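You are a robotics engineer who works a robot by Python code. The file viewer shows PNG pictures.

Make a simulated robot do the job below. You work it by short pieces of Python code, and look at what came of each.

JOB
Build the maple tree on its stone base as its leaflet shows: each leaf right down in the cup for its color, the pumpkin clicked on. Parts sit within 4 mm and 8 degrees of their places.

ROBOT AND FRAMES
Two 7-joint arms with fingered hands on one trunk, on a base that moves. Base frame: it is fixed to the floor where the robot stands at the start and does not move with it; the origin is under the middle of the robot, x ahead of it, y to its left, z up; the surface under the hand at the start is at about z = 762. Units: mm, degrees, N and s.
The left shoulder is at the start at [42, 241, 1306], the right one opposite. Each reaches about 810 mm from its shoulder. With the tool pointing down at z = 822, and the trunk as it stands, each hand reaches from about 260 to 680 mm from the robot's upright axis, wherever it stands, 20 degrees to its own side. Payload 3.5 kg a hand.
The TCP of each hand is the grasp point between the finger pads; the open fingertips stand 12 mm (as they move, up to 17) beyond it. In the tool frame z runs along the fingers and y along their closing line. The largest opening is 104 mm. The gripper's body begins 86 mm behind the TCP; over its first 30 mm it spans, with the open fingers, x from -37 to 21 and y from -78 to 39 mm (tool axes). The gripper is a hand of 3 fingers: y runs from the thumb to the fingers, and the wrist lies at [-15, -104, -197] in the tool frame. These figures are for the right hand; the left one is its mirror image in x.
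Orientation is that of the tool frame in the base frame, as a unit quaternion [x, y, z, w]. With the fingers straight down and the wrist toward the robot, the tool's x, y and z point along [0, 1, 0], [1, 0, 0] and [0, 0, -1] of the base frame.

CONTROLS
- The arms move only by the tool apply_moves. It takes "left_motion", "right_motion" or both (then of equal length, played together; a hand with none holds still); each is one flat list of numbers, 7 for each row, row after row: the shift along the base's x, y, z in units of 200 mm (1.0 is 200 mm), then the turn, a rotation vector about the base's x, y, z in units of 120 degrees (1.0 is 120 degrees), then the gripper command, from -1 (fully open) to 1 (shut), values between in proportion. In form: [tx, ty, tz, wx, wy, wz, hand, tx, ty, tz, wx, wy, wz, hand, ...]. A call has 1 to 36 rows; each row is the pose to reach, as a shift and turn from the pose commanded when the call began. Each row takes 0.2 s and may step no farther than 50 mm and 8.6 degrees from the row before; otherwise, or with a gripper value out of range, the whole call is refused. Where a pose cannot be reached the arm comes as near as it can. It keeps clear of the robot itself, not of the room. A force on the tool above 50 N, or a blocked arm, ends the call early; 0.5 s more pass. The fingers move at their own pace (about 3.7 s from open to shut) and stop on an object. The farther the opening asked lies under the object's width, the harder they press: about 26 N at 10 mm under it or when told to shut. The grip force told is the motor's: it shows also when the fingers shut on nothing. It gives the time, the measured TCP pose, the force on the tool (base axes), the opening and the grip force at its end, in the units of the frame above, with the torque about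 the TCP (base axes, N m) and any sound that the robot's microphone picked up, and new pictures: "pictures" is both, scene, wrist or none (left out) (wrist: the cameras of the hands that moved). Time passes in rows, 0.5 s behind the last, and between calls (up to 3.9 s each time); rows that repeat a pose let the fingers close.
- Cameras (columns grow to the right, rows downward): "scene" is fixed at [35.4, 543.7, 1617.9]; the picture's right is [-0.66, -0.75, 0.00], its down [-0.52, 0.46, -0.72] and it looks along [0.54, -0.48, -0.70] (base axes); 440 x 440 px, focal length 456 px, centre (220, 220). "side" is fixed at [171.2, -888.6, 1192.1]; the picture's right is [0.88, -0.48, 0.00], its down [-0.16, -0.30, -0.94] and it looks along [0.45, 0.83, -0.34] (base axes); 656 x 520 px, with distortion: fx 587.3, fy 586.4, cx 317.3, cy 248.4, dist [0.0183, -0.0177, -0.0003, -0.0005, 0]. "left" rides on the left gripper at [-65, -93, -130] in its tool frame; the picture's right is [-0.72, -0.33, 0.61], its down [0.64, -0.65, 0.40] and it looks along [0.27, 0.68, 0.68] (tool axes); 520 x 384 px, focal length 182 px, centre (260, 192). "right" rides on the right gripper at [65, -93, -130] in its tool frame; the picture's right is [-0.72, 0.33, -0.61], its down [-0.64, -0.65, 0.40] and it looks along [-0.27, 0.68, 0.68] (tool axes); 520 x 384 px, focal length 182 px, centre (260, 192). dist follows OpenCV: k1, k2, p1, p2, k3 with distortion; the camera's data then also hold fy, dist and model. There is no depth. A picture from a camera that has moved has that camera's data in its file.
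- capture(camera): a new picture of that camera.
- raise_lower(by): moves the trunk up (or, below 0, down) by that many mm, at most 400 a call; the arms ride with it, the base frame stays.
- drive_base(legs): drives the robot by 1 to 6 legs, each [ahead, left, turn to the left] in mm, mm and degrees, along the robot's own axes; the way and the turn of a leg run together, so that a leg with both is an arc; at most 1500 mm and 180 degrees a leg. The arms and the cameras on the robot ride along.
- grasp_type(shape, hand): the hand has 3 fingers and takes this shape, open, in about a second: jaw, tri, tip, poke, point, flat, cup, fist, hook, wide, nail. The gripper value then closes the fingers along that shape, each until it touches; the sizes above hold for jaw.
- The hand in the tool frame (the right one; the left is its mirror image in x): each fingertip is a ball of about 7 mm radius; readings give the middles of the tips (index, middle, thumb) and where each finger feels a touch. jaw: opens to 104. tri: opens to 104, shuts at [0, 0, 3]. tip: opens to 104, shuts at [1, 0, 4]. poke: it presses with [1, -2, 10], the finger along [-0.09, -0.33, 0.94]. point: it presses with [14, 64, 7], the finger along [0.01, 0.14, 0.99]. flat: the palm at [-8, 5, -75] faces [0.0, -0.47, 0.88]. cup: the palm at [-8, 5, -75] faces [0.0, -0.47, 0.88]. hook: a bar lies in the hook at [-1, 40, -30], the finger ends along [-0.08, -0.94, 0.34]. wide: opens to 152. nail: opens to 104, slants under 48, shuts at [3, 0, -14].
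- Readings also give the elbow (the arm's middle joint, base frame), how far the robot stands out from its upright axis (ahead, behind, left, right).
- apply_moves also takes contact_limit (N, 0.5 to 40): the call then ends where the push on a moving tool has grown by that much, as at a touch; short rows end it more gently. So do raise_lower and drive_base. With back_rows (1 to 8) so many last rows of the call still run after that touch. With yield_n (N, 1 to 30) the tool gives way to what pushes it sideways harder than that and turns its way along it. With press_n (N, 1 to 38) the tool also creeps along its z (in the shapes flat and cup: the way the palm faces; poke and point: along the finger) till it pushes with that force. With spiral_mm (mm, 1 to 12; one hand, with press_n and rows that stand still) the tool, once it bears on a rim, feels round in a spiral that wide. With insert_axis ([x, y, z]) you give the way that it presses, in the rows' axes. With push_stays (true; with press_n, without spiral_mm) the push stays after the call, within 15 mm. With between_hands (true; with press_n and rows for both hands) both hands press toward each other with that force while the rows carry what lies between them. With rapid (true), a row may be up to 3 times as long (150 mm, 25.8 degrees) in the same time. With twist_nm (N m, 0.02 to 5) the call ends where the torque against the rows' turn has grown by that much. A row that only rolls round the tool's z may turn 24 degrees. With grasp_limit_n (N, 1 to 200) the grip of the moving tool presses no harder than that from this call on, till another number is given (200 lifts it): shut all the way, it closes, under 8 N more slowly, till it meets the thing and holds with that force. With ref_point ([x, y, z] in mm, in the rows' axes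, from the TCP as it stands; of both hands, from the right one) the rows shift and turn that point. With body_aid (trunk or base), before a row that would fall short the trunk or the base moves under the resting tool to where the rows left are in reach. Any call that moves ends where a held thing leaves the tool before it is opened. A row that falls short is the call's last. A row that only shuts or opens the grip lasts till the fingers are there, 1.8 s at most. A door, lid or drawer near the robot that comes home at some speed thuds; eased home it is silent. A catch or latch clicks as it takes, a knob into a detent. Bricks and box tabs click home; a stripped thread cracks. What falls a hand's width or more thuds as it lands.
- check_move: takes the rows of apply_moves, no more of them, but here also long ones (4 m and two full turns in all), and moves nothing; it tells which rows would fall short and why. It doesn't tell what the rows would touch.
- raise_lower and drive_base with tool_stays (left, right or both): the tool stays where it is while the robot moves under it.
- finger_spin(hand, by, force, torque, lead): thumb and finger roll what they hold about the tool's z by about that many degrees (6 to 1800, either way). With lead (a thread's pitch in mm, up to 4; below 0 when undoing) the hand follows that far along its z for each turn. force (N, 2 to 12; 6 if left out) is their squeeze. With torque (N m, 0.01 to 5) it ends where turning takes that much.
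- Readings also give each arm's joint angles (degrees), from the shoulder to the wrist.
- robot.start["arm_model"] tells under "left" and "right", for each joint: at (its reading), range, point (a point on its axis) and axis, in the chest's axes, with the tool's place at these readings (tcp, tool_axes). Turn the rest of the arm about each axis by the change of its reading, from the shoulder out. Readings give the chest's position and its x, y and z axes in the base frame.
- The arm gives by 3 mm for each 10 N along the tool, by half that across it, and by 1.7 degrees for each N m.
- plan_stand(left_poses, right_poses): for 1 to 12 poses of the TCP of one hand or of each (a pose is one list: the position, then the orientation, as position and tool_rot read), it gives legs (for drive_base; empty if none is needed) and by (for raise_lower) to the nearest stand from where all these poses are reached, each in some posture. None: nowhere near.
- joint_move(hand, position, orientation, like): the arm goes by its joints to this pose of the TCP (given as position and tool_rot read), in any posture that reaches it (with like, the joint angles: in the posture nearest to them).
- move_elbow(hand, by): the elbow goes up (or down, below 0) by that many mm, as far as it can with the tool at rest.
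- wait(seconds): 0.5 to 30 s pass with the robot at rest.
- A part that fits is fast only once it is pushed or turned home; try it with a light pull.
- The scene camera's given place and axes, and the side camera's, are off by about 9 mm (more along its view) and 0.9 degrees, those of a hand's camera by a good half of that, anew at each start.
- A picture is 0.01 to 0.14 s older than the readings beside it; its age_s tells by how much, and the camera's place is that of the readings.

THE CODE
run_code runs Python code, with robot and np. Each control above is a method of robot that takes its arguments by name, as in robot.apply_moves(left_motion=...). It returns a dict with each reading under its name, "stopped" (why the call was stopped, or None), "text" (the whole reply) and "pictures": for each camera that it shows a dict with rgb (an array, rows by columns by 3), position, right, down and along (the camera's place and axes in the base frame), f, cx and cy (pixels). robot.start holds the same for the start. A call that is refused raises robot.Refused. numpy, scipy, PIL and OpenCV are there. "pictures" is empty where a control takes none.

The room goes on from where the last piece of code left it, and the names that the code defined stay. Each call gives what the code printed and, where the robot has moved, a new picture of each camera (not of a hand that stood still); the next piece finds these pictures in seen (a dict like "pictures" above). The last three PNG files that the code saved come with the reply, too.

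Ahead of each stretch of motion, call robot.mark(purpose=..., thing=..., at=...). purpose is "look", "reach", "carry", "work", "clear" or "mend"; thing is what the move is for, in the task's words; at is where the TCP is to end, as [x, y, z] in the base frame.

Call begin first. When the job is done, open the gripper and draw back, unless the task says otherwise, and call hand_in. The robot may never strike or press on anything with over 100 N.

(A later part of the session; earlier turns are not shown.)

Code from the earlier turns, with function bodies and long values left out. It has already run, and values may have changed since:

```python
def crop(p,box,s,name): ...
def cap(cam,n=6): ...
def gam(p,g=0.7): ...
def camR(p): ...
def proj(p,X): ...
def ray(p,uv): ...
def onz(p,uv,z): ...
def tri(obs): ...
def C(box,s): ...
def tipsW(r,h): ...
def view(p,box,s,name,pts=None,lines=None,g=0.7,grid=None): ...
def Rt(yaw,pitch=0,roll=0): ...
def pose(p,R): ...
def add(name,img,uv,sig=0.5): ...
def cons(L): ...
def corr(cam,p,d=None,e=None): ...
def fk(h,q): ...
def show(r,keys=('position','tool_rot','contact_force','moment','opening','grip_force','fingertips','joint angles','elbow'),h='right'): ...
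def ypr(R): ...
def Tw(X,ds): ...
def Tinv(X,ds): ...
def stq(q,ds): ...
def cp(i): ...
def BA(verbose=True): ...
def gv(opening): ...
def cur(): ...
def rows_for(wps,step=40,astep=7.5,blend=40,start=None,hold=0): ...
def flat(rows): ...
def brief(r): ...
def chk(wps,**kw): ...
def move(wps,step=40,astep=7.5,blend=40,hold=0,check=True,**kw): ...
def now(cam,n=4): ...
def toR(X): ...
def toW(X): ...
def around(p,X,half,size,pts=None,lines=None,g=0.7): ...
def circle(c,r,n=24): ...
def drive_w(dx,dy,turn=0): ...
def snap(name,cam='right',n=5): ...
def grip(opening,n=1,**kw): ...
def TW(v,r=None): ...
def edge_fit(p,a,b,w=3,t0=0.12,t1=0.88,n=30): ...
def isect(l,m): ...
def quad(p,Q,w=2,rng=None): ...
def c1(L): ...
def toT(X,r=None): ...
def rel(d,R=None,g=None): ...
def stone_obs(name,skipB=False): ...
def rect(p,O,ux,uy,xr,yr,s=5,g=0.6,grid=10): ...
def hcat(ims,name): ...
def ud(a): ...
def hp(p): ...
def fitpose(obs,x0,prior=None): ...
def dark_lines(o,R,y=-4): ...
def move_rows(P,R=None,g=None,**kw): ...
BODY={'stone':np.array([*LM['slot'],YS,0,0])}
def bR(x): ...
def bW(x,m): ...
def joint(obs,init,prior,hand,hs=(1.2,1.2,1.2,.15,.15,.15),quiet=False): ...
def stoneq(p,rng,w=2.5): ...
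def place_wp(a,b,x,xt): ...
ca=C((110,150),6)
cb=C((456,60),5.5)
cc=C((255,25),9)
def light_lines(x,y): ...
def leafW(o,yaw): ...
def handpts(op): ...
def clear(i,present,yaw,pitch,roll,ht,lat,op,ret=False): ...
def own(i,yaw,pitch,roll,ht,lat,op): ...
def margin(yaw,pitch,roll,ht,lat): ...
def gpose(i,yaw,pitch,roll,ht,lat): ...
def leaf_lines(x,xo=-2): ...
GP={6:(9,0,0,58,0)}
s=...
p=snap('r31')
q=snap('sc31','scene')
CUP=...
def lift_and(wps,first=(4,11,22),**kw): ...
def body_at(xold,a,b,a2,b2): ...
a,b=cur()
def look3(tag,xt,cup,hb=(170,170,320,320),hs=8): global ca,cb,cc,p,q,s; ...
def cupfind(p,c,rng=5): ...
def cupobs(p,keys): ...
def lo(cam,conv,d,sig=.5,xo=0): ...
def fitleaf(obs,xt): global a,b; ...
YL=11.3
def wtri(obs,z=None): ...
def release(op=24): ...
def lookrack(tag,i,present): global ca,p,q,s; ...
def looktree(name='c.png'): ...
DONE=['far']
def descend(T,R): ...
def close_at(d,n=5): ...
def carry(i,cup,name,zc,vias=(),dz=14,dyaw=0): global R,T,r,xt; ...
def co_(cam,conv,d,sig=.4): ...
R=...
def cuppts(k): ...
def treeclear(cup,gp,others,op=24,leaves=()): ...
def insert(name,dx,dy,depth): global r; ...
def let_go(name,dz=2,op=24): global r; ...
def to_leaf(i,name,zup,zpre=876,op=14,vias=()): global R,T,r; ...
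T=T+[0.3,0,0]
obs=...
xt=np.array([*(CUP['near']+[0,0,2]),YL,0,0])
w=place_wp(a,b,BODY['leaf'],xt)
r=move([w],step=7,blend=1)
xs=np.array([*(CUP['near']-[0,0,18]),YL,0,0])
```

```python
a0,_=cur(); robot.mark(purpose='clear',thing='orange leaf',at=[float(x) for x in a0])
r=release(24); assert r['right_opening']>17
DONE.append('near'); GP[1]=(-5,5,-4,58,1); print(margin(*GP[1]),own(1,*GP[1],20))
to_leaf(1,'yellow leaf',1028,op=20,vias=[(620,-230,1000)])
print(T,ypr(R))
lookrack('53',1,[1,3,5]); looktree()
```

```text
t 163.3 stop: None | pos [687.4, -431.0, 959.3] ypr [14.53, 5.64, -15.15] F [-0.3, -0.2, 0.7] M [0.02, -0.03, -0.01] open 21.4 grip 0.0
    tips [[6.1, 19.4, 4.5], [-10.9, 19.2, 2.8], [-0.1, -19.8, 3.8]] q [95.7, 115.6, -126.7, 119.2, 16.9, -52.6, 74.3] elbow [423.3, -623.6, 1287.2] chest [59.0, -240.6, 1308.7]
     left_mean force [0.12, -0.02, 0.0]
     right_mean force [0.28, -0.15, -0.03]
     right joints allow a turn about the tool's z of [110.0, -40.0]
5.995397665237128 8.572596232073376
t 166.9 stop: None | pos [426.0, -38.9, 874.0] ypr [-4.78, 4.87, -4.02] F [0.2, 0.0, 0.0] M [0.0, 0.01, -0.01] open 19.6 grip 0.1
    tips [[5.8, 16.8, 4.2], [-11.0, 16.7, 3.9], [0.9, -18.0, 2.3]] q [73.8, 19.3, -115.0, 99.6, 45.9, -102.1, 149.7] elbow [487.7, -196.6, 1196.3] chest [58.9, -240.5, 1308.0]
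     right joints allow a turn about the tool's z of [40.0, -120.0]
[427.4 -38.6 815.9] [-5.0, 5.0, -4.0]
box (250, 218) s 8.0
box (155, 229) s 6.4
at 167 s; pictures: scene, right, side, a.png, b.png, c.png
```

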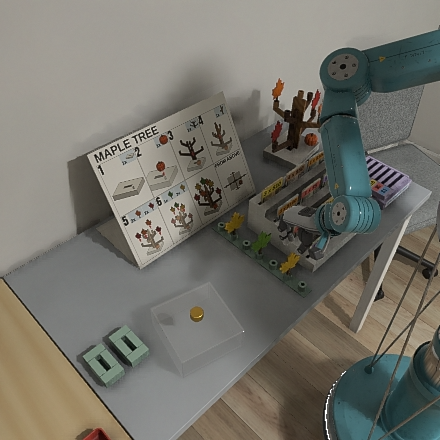

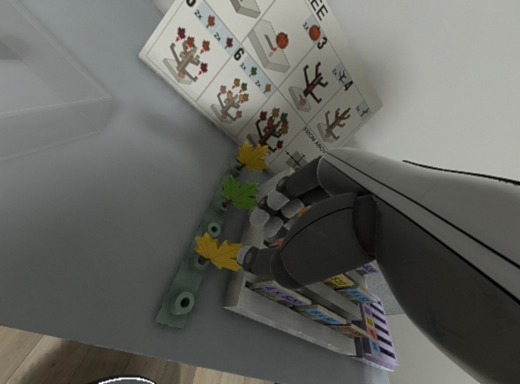

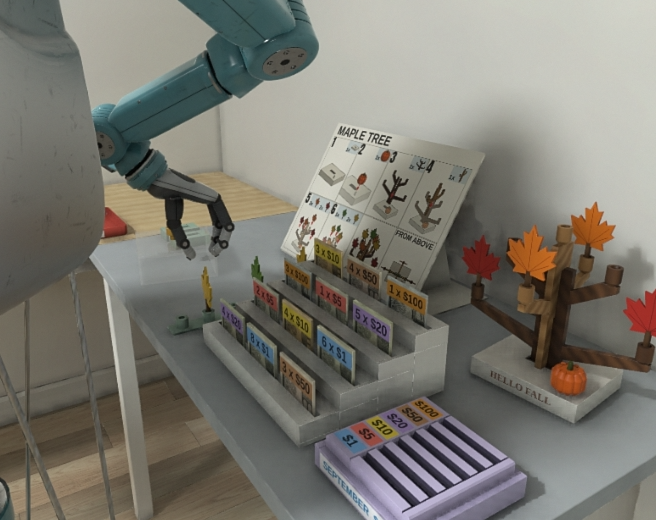

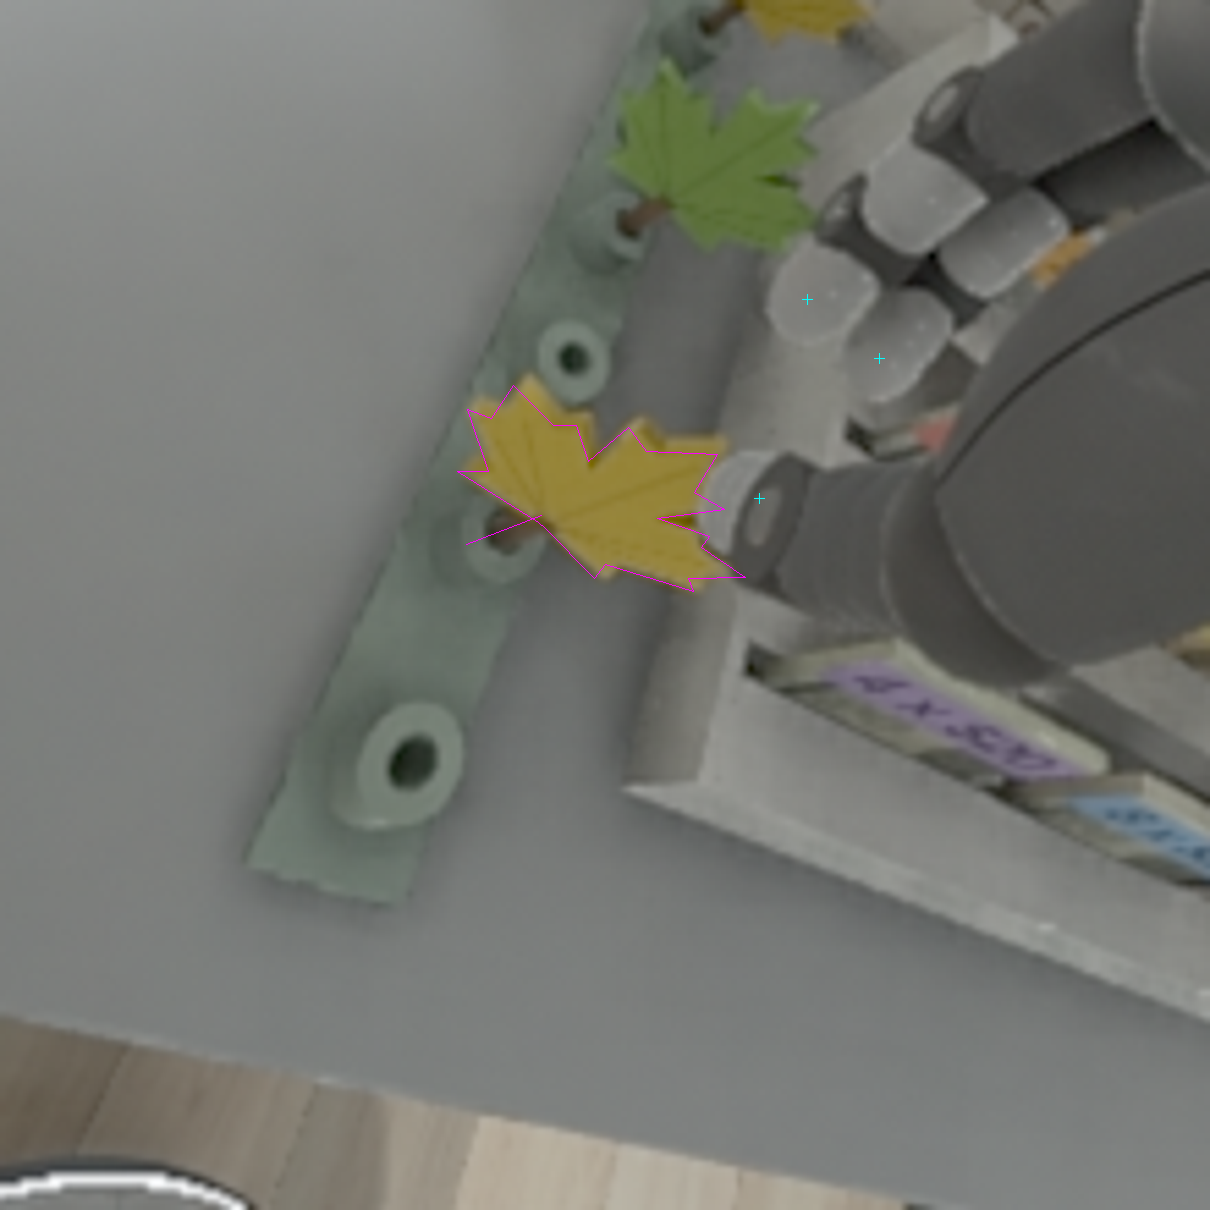

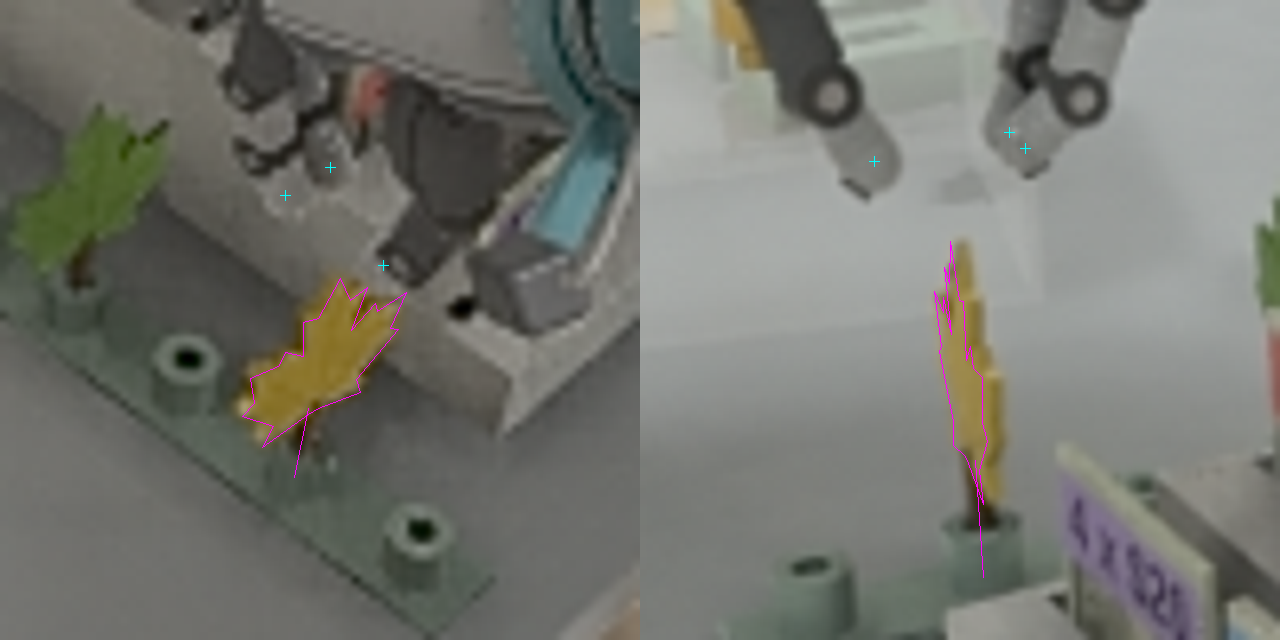

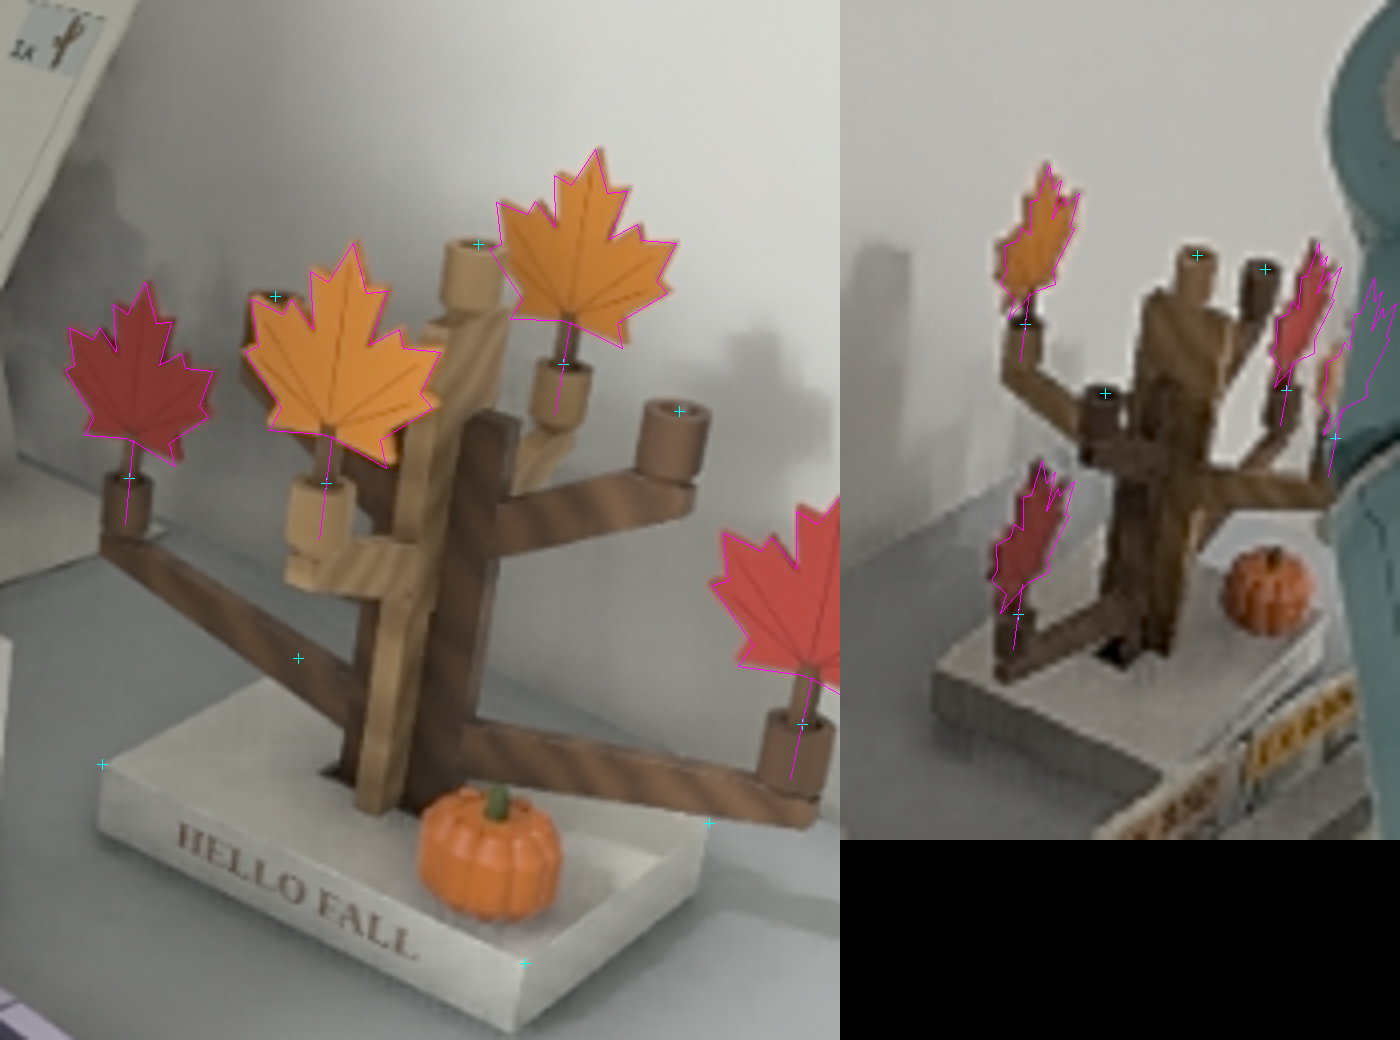

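```python
def take(dT=(0,0,0)):
    global r,T
    T=T+np.array(dT,float); r=descend(T,R); assert r['stopped'] is None
    d=np.clip((T-cur()[0])*0.5,-1,1); r=close_at(d,6); assert len(r['right_touch'])==3 and all(t is not None for t in r['right_touch'])
take((0.4,0,0))
carry(1,'hr','yellow leaf',1058,vias=[(690,-250,1048),(757,-390,1058)])
look3('54',xt,'hr',(190,200,300,300),10)
```

```text
t 169.9 stop: None | pos [430.2, -38.6, 816.0] ypr [-4.79, 4.87, -3.86] F [0.4, 0.7, -0.3] M [0.01, 0.0, -0.02] open 19.6 grip 0.0
    tips [[5.8, 16.8, 4.2], [-11.0, 16.7, 3.9], [0.9, -18.0, 2.3]] q [67.9, 16.2, -118.0, 88.6, 41.8, -95.0, 149.1] elbow [467.1, -194.5, 1165.1] chest [59.8, -240.7, 1307.0]
     right joints allow a turn about the tool's z of [60.0, -120.0]
t 171.3 stop: None | pos [428.4, -39.1, 816.3] ypr [-4.79, 4.87, -3.86] F [0.7, -0.2, 0.0] M [0.0, 0.01, 0.03] open 0.0 grip 8.0
    tips [[5.9, 7.4, 3.6], [-10.8, 7.8, 4.0], [0.8, -7.2, 3.3]] q [67.8, 16.1, -117.9, 88.7, 41.7, -95.1, 149.2] elbow [467.1, -194.5, 1165.1] chest [59.8, -240.7, 1307.0]
     left_mean force [0.36, -0.09, -0.25]
     right_mean force [-0.51, -0.01, 0.27]
     right_touch [[4.3, 2.0, 3.6], [-11.1, 3.1, 3.4], [-0.1, -1.5, 4.4]]
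     right joints allow a turn about the tool's z of [60.0, -120.0]
[ 778.1 -493.4 1011.5] [12.8, 4.87, -3.86]
t 176.5 stop: None | pos [777.8, -494.3, 1011.5] ypr [12.52, 4.88, -3.88] F [0.0, 0.2, 0.1] M [0.0, 0.01, 0.0] open 0.0 grip 8.5
    tips [[6.3, 6.5, 3.3], [-10.8, 7.8, 4.0], [0.8, -7.2, 3.3]] q [108.0, 120.1, -115.3, 93.9, 59.4, -40.1, 28.0] elbow [408.5, -628.8, 1260.3] chest [59.8, -240.6, 1307.3]
     right_touch [[5.0, 2.5, 4.2], [-11.3, 3.5, 3.9], [-0.3, -1.3, 3.2]]
     right joints allow a turn about the tool's z of [160.0, -80.0]
box (566, 180) s 10.0
box (284, 53) s 16.0
at 177 s; pictures: scene, right, side, a.png, b.png, c.png
```

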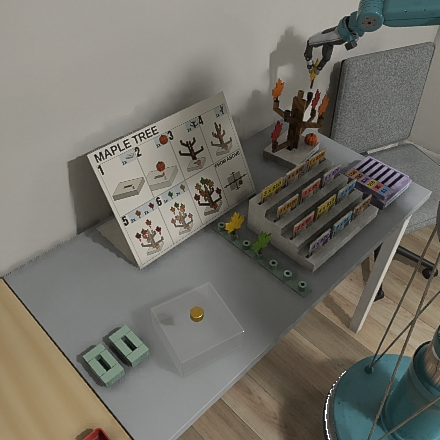

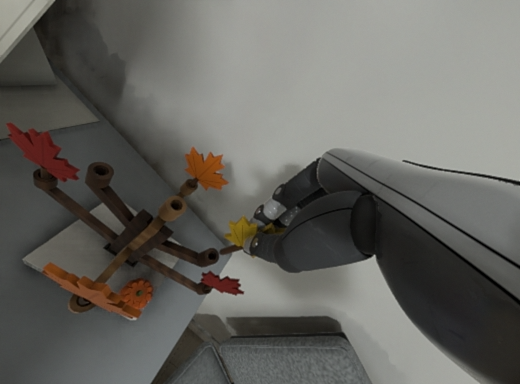

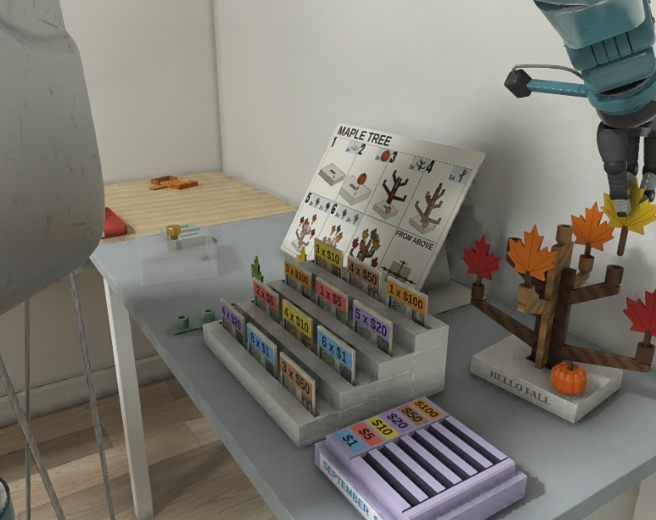

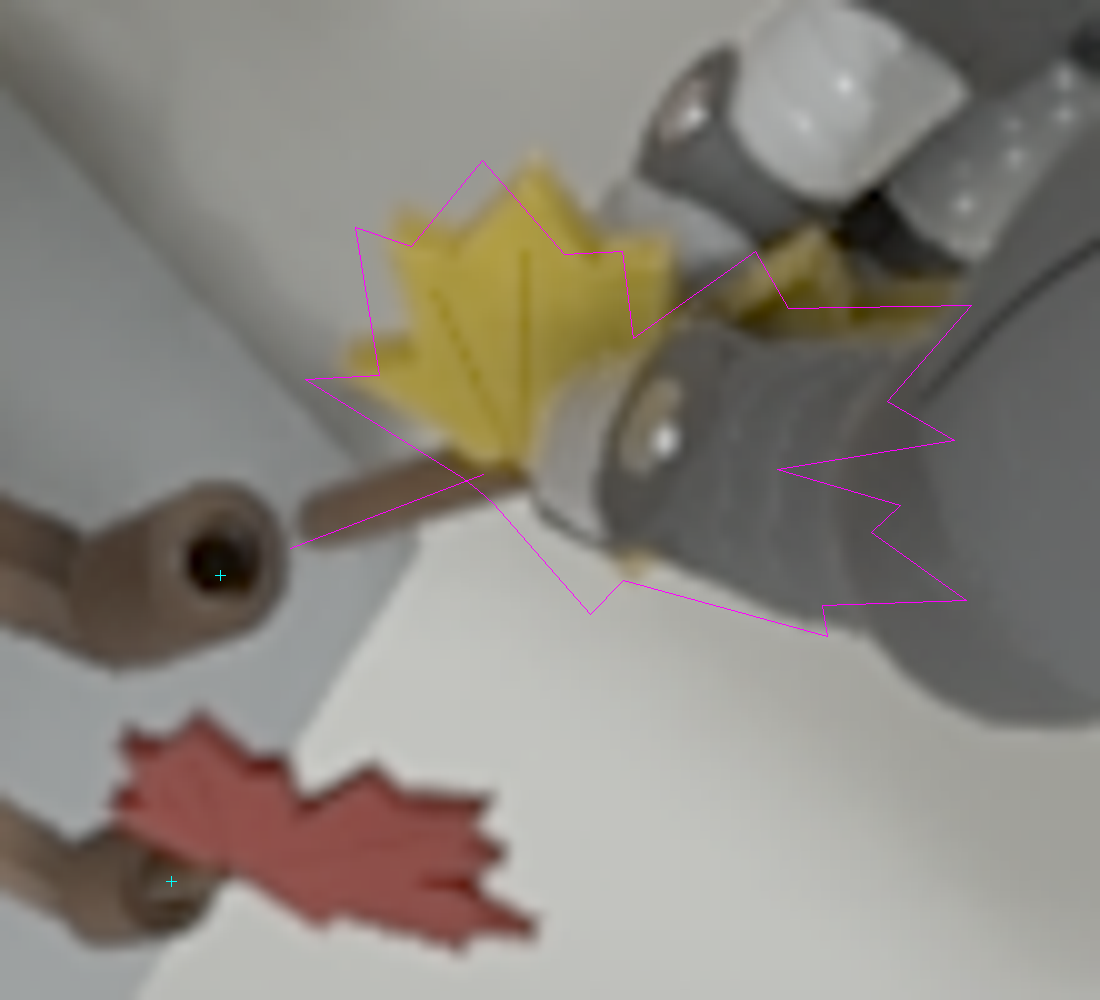

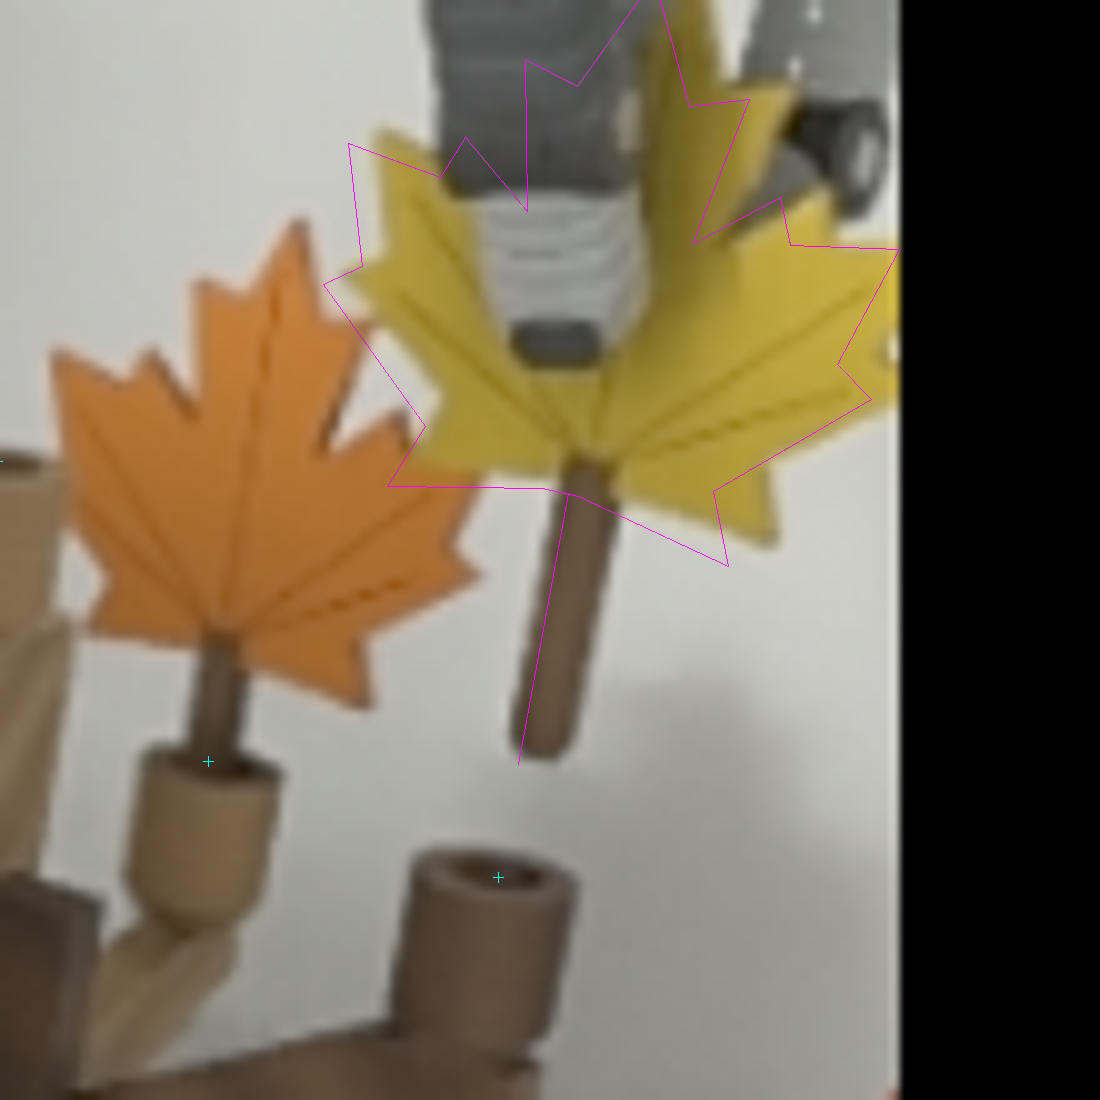

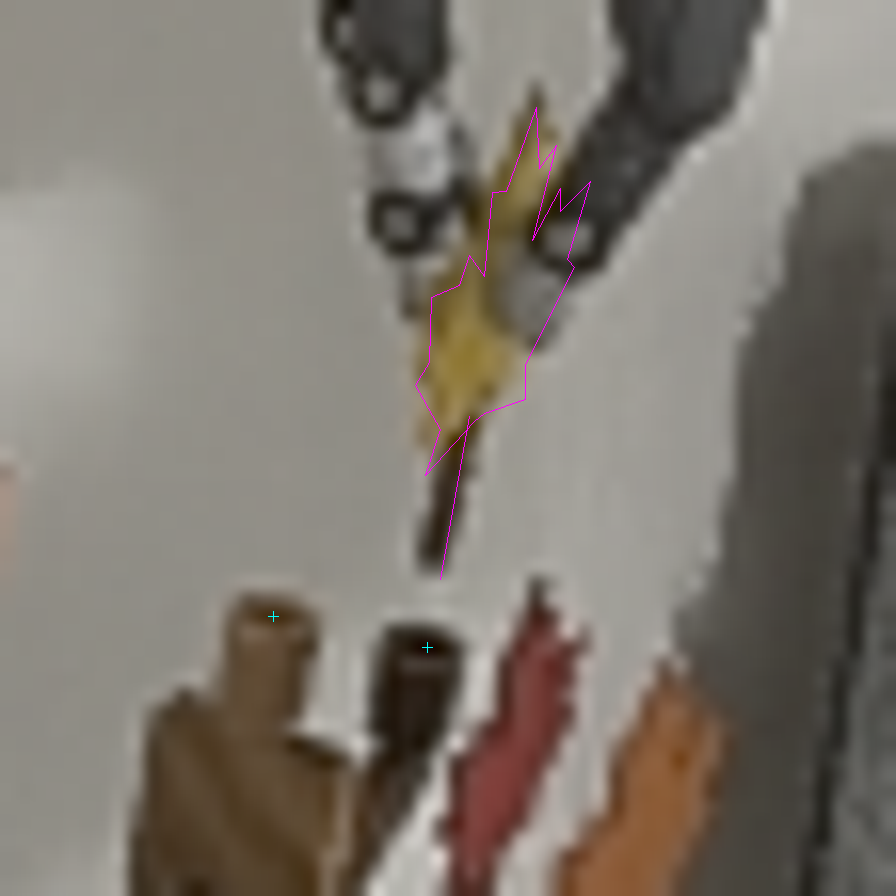

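```python
obs=lo('h',ca,dict(lA=(535,145),lB=(393,205),lC=(335,357),rC=(634,576)),.5,-.3)+lo('h',ca,dict(foot=(317,524)),.6)
obs+=lo(s,cb,dict(lA=(373,124),lB=(342,273),rC=(776,551)),.5,-.5)+lo(s,cb,dict(foot=(540,751)),.5)
obs+=lo(q,cc,dict(foot=(433,566),top=(537,80)),.6)
obs+=cupobs(p,['hr','hl','top'])+co_(s,cb,dict(hr=(496,874)))+co_(q,cc,dict(top=(274,614),hr=(422,644)),.5)
h=fitleaf(obs,xt); print(CUP['hr'])
def hover(cup,tag):
    global xt,r
    assert np.linalg.norm(BODY['leaf'][:3]-xt[:3])<7 and abs(BODY['leaf'][3]-YL)<6
    xt=np.array([*(CUP[cup]+[0,0,2]),YL,0,0]); w=place_wp(a,b,BODY['leaf'],xt); print(w[0],ypr(w[1]))
    r=move([w],step=7,blend=1)
    look3(tag,xt,cup,(190,200,300,300),10)
hover('hr','55')
```

```text
hr [0.48, 0.2, -1.6]; hl [0.54, 0.4, -0.4]; top [0.38, -0.0, -0.4]; 
res [-1.7, 0.1, 0.8, 1.2, 1.8, -0.5, -1.2, -1.2, 0.5, 0.7, 0.6, 0.8, 1.5, -0.9, -2.4, -0.3, 0.0, -0.4, 0.3, -0.1, -1.0, 0.9, 0.2, 0.4, -0.3, -0.9, 0.1, -0.1, 0.5, 0.3, 0.2, 0.3, 0.3, 0.3]
hand d [-0.0, 0.74, -0.43, -0.0, 0.01, -0.05]
dark [765.03, -430.84, 757.38, -78.64, 0.08, 0.21] sd [0.39, 0.37, 0.32, 0.29, 0.15, 0.22]
light [764.35, -430.38, 777.43, -167.2, 0.02, -0.18] sd [0.57, 0.57, 0.39, 1.5, 0.24, 0.22]
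leaf [779.27, -497.39, 951.41, 14.68, -0.49, 0.72] sd [0.55, 0.38, 0.29, 0.86, 0.57, 0.3]
hand [ 776.9 -494.3 1010.5] [12.67, 4.93, -3.73]
[ 777.5 -496.2  935.8]
[ 776.6 -492.2  997.8] [9.2, 4.41, -4.62]
t 177.6 stop: None | pos [775.7, -490.7, 997.7] ypr [9.38, 4.83, -4.63] F [0.3, -0.6, 0.7] M [-0.01, -0.02, -0.02] open 0.0 grip 7.9
    tips [[6.3, 6.5, 3.3], [-10.8, 7.8, 4.0], [0.8, -7.2, 3.3]] q [109.5, 119.3, -119.0, 94.6, 52.4, -40.9, 36.6] elbow [412.3, -627.6, 1257.7] chest [59.8, -240.7, 1307.3]
     right_touch [[4.9, 1.9, 4.7], [-11.3, 3.1, 3.8], [-0.2, -2.4, 4.0]]
     right joints allow a turn about the tool's z of [150.0, -20.0]
box (566, 179) s 10.0
box (284, 53) s 16.0
at 178 s; pictures: scene, right, side, a.png, b.png, c.png
```

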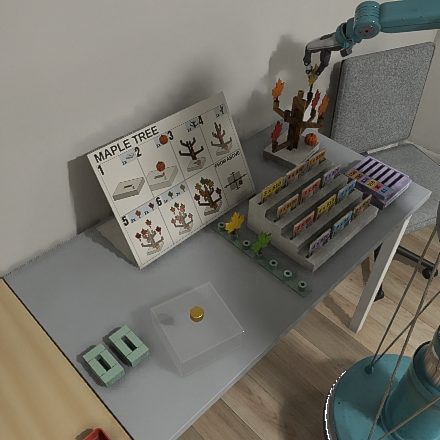

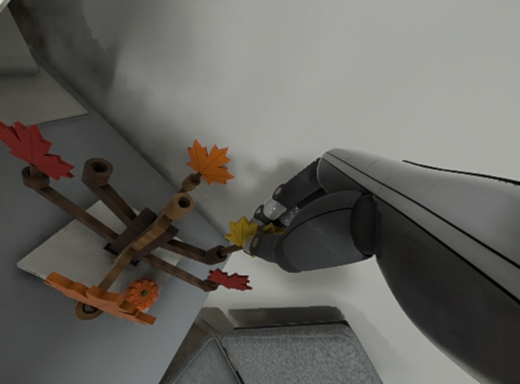

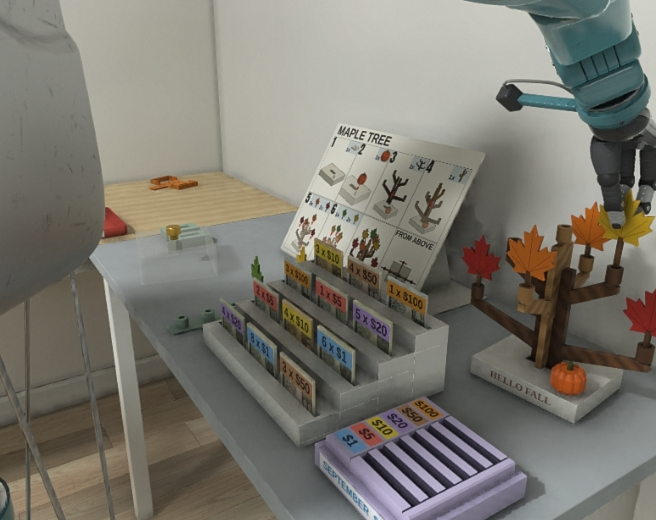

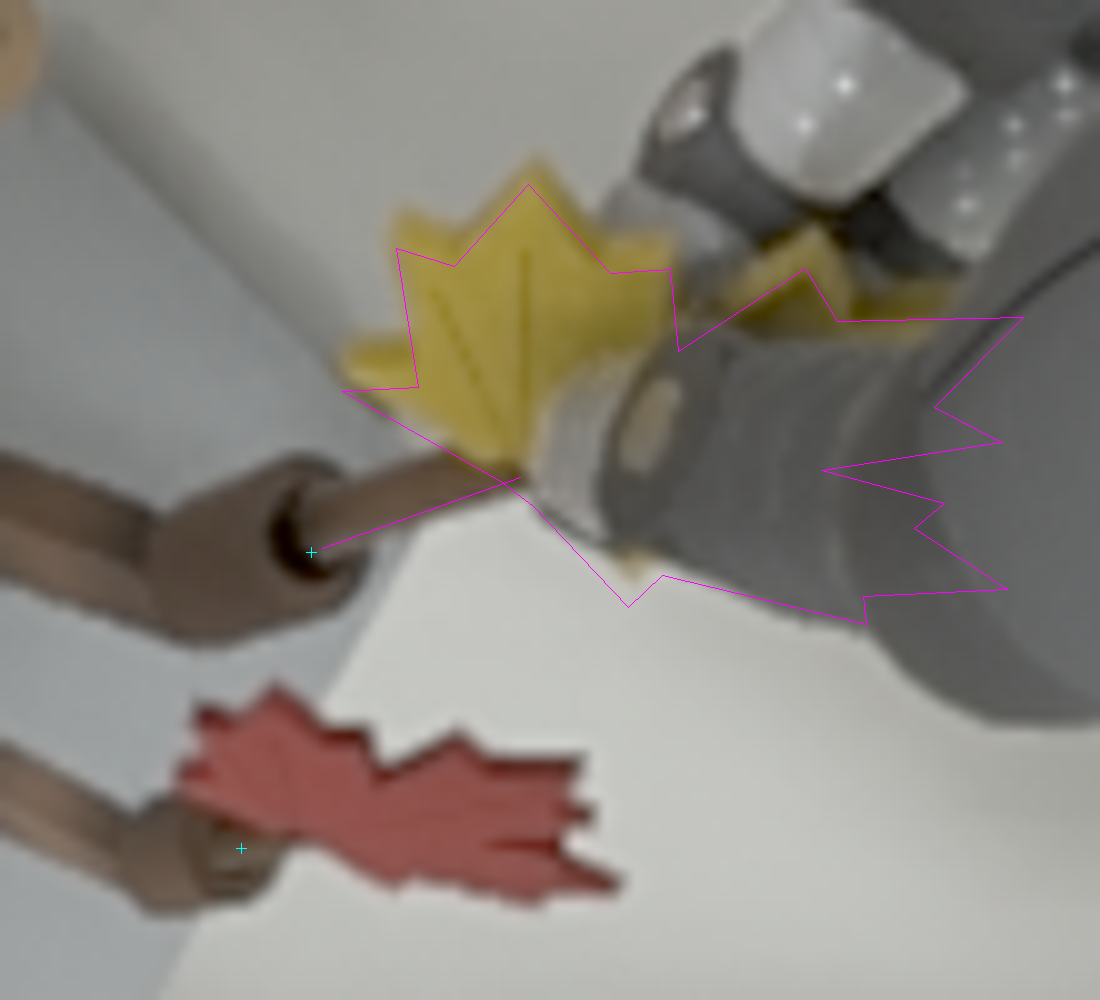

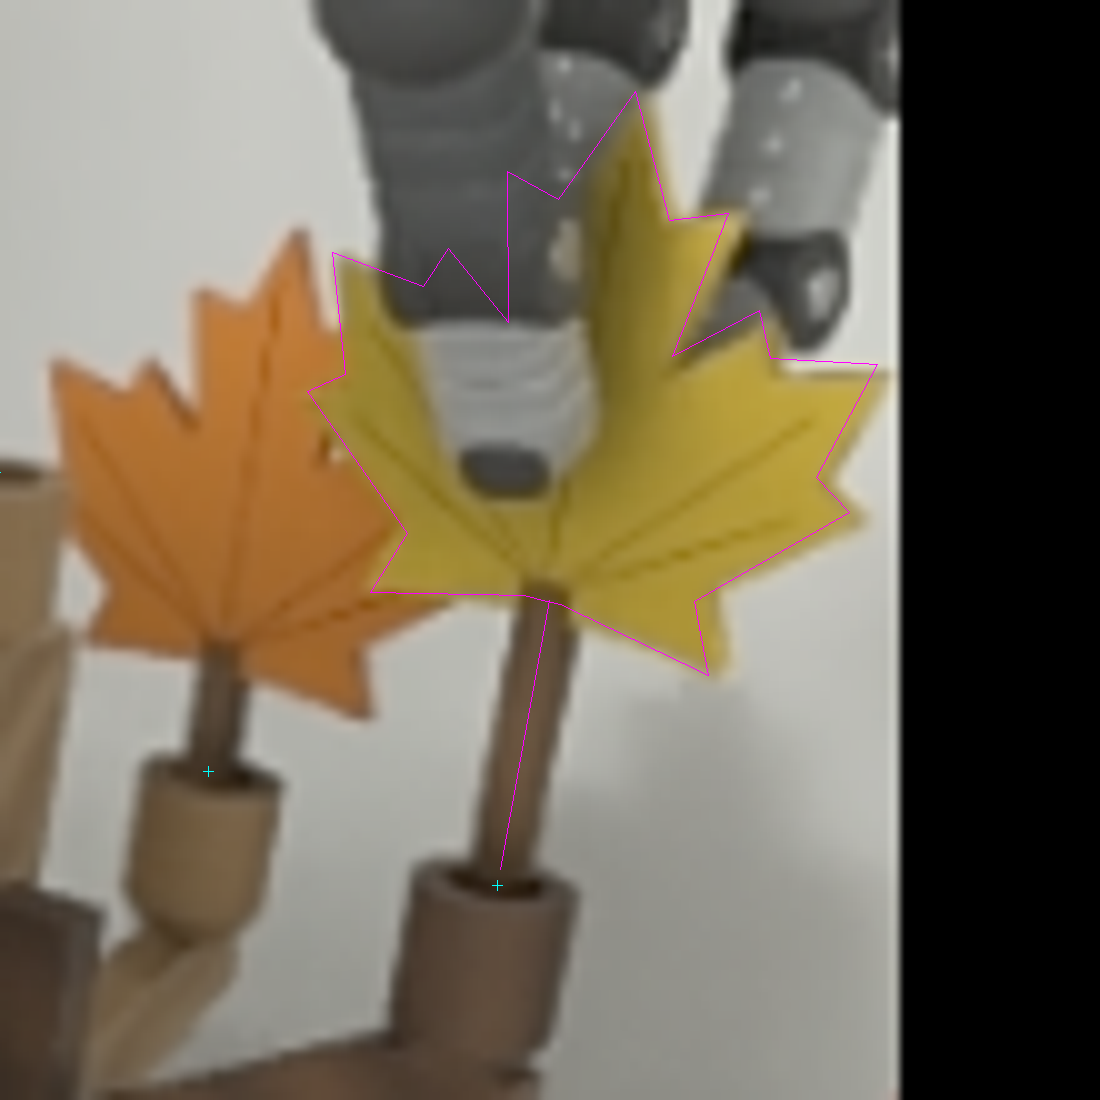

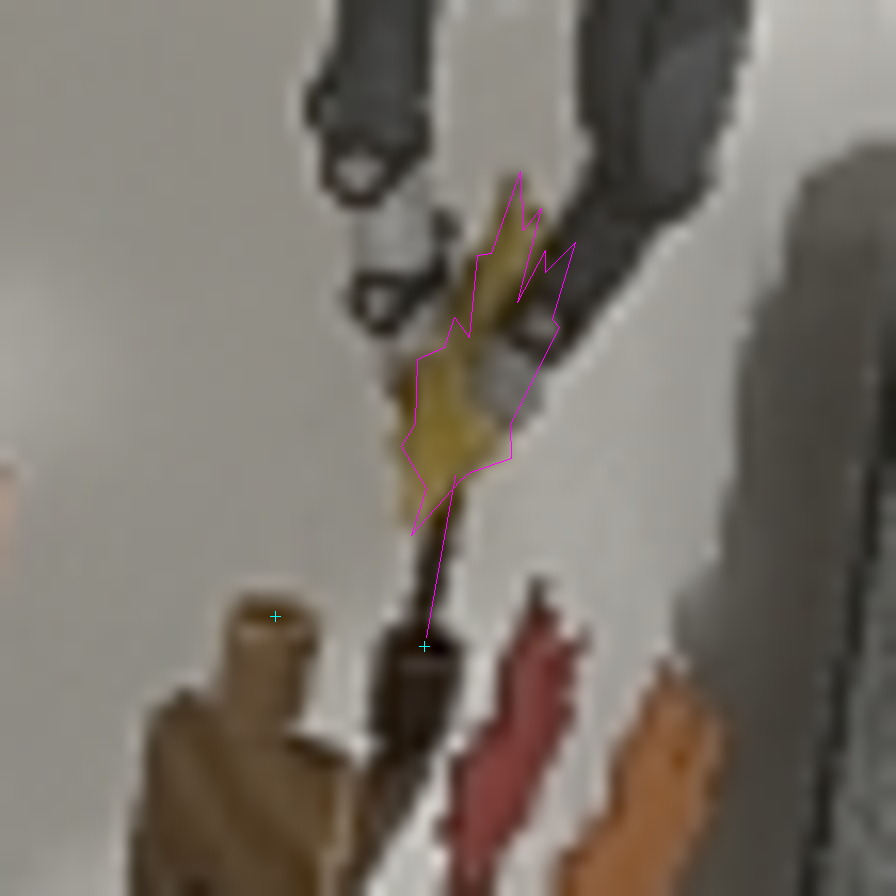

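```python
insert('yellow leaf',-0.9,-0.3,19.5)
xs=np.array([*(CUP['hr']-[0,0,18]),YL,0,0]); look3('56',xs,'hr',(190,200,300,300),10)
```

```text
t 179.6 stop: None | pos [775.0, -491.7, 979.2] ypr [9.38, 4.83, -4.63] F [0.2, -0.2, 0.7] M [0.01, -0.02, -0.04] open 0.0 grip 7.9
    tips [[6.4, 6.3, 4.1], [-10.8, 7.8, 4.0], [0.8, -7.2, 3.3]] q [111.9, 119.1, -123.6, 93.3, 50.1, -38.7, 38.3] elbow [413.7, -624.6, 1250.9] chest [59.7, -240.7, 1307.3]
     right_touch [[6.4, 2.0, 3.8], [-10.8, 2.0, 3.6], [-0.3, -1.8, 4.2]]
     right joints allow a turn about the tool's z of [150.0, -10.0]
box (566, 179) s 10.0
box (284, 53) s 16.0
at 180 s; pictures: scene, right, side, a.png, b.png, c.png
```

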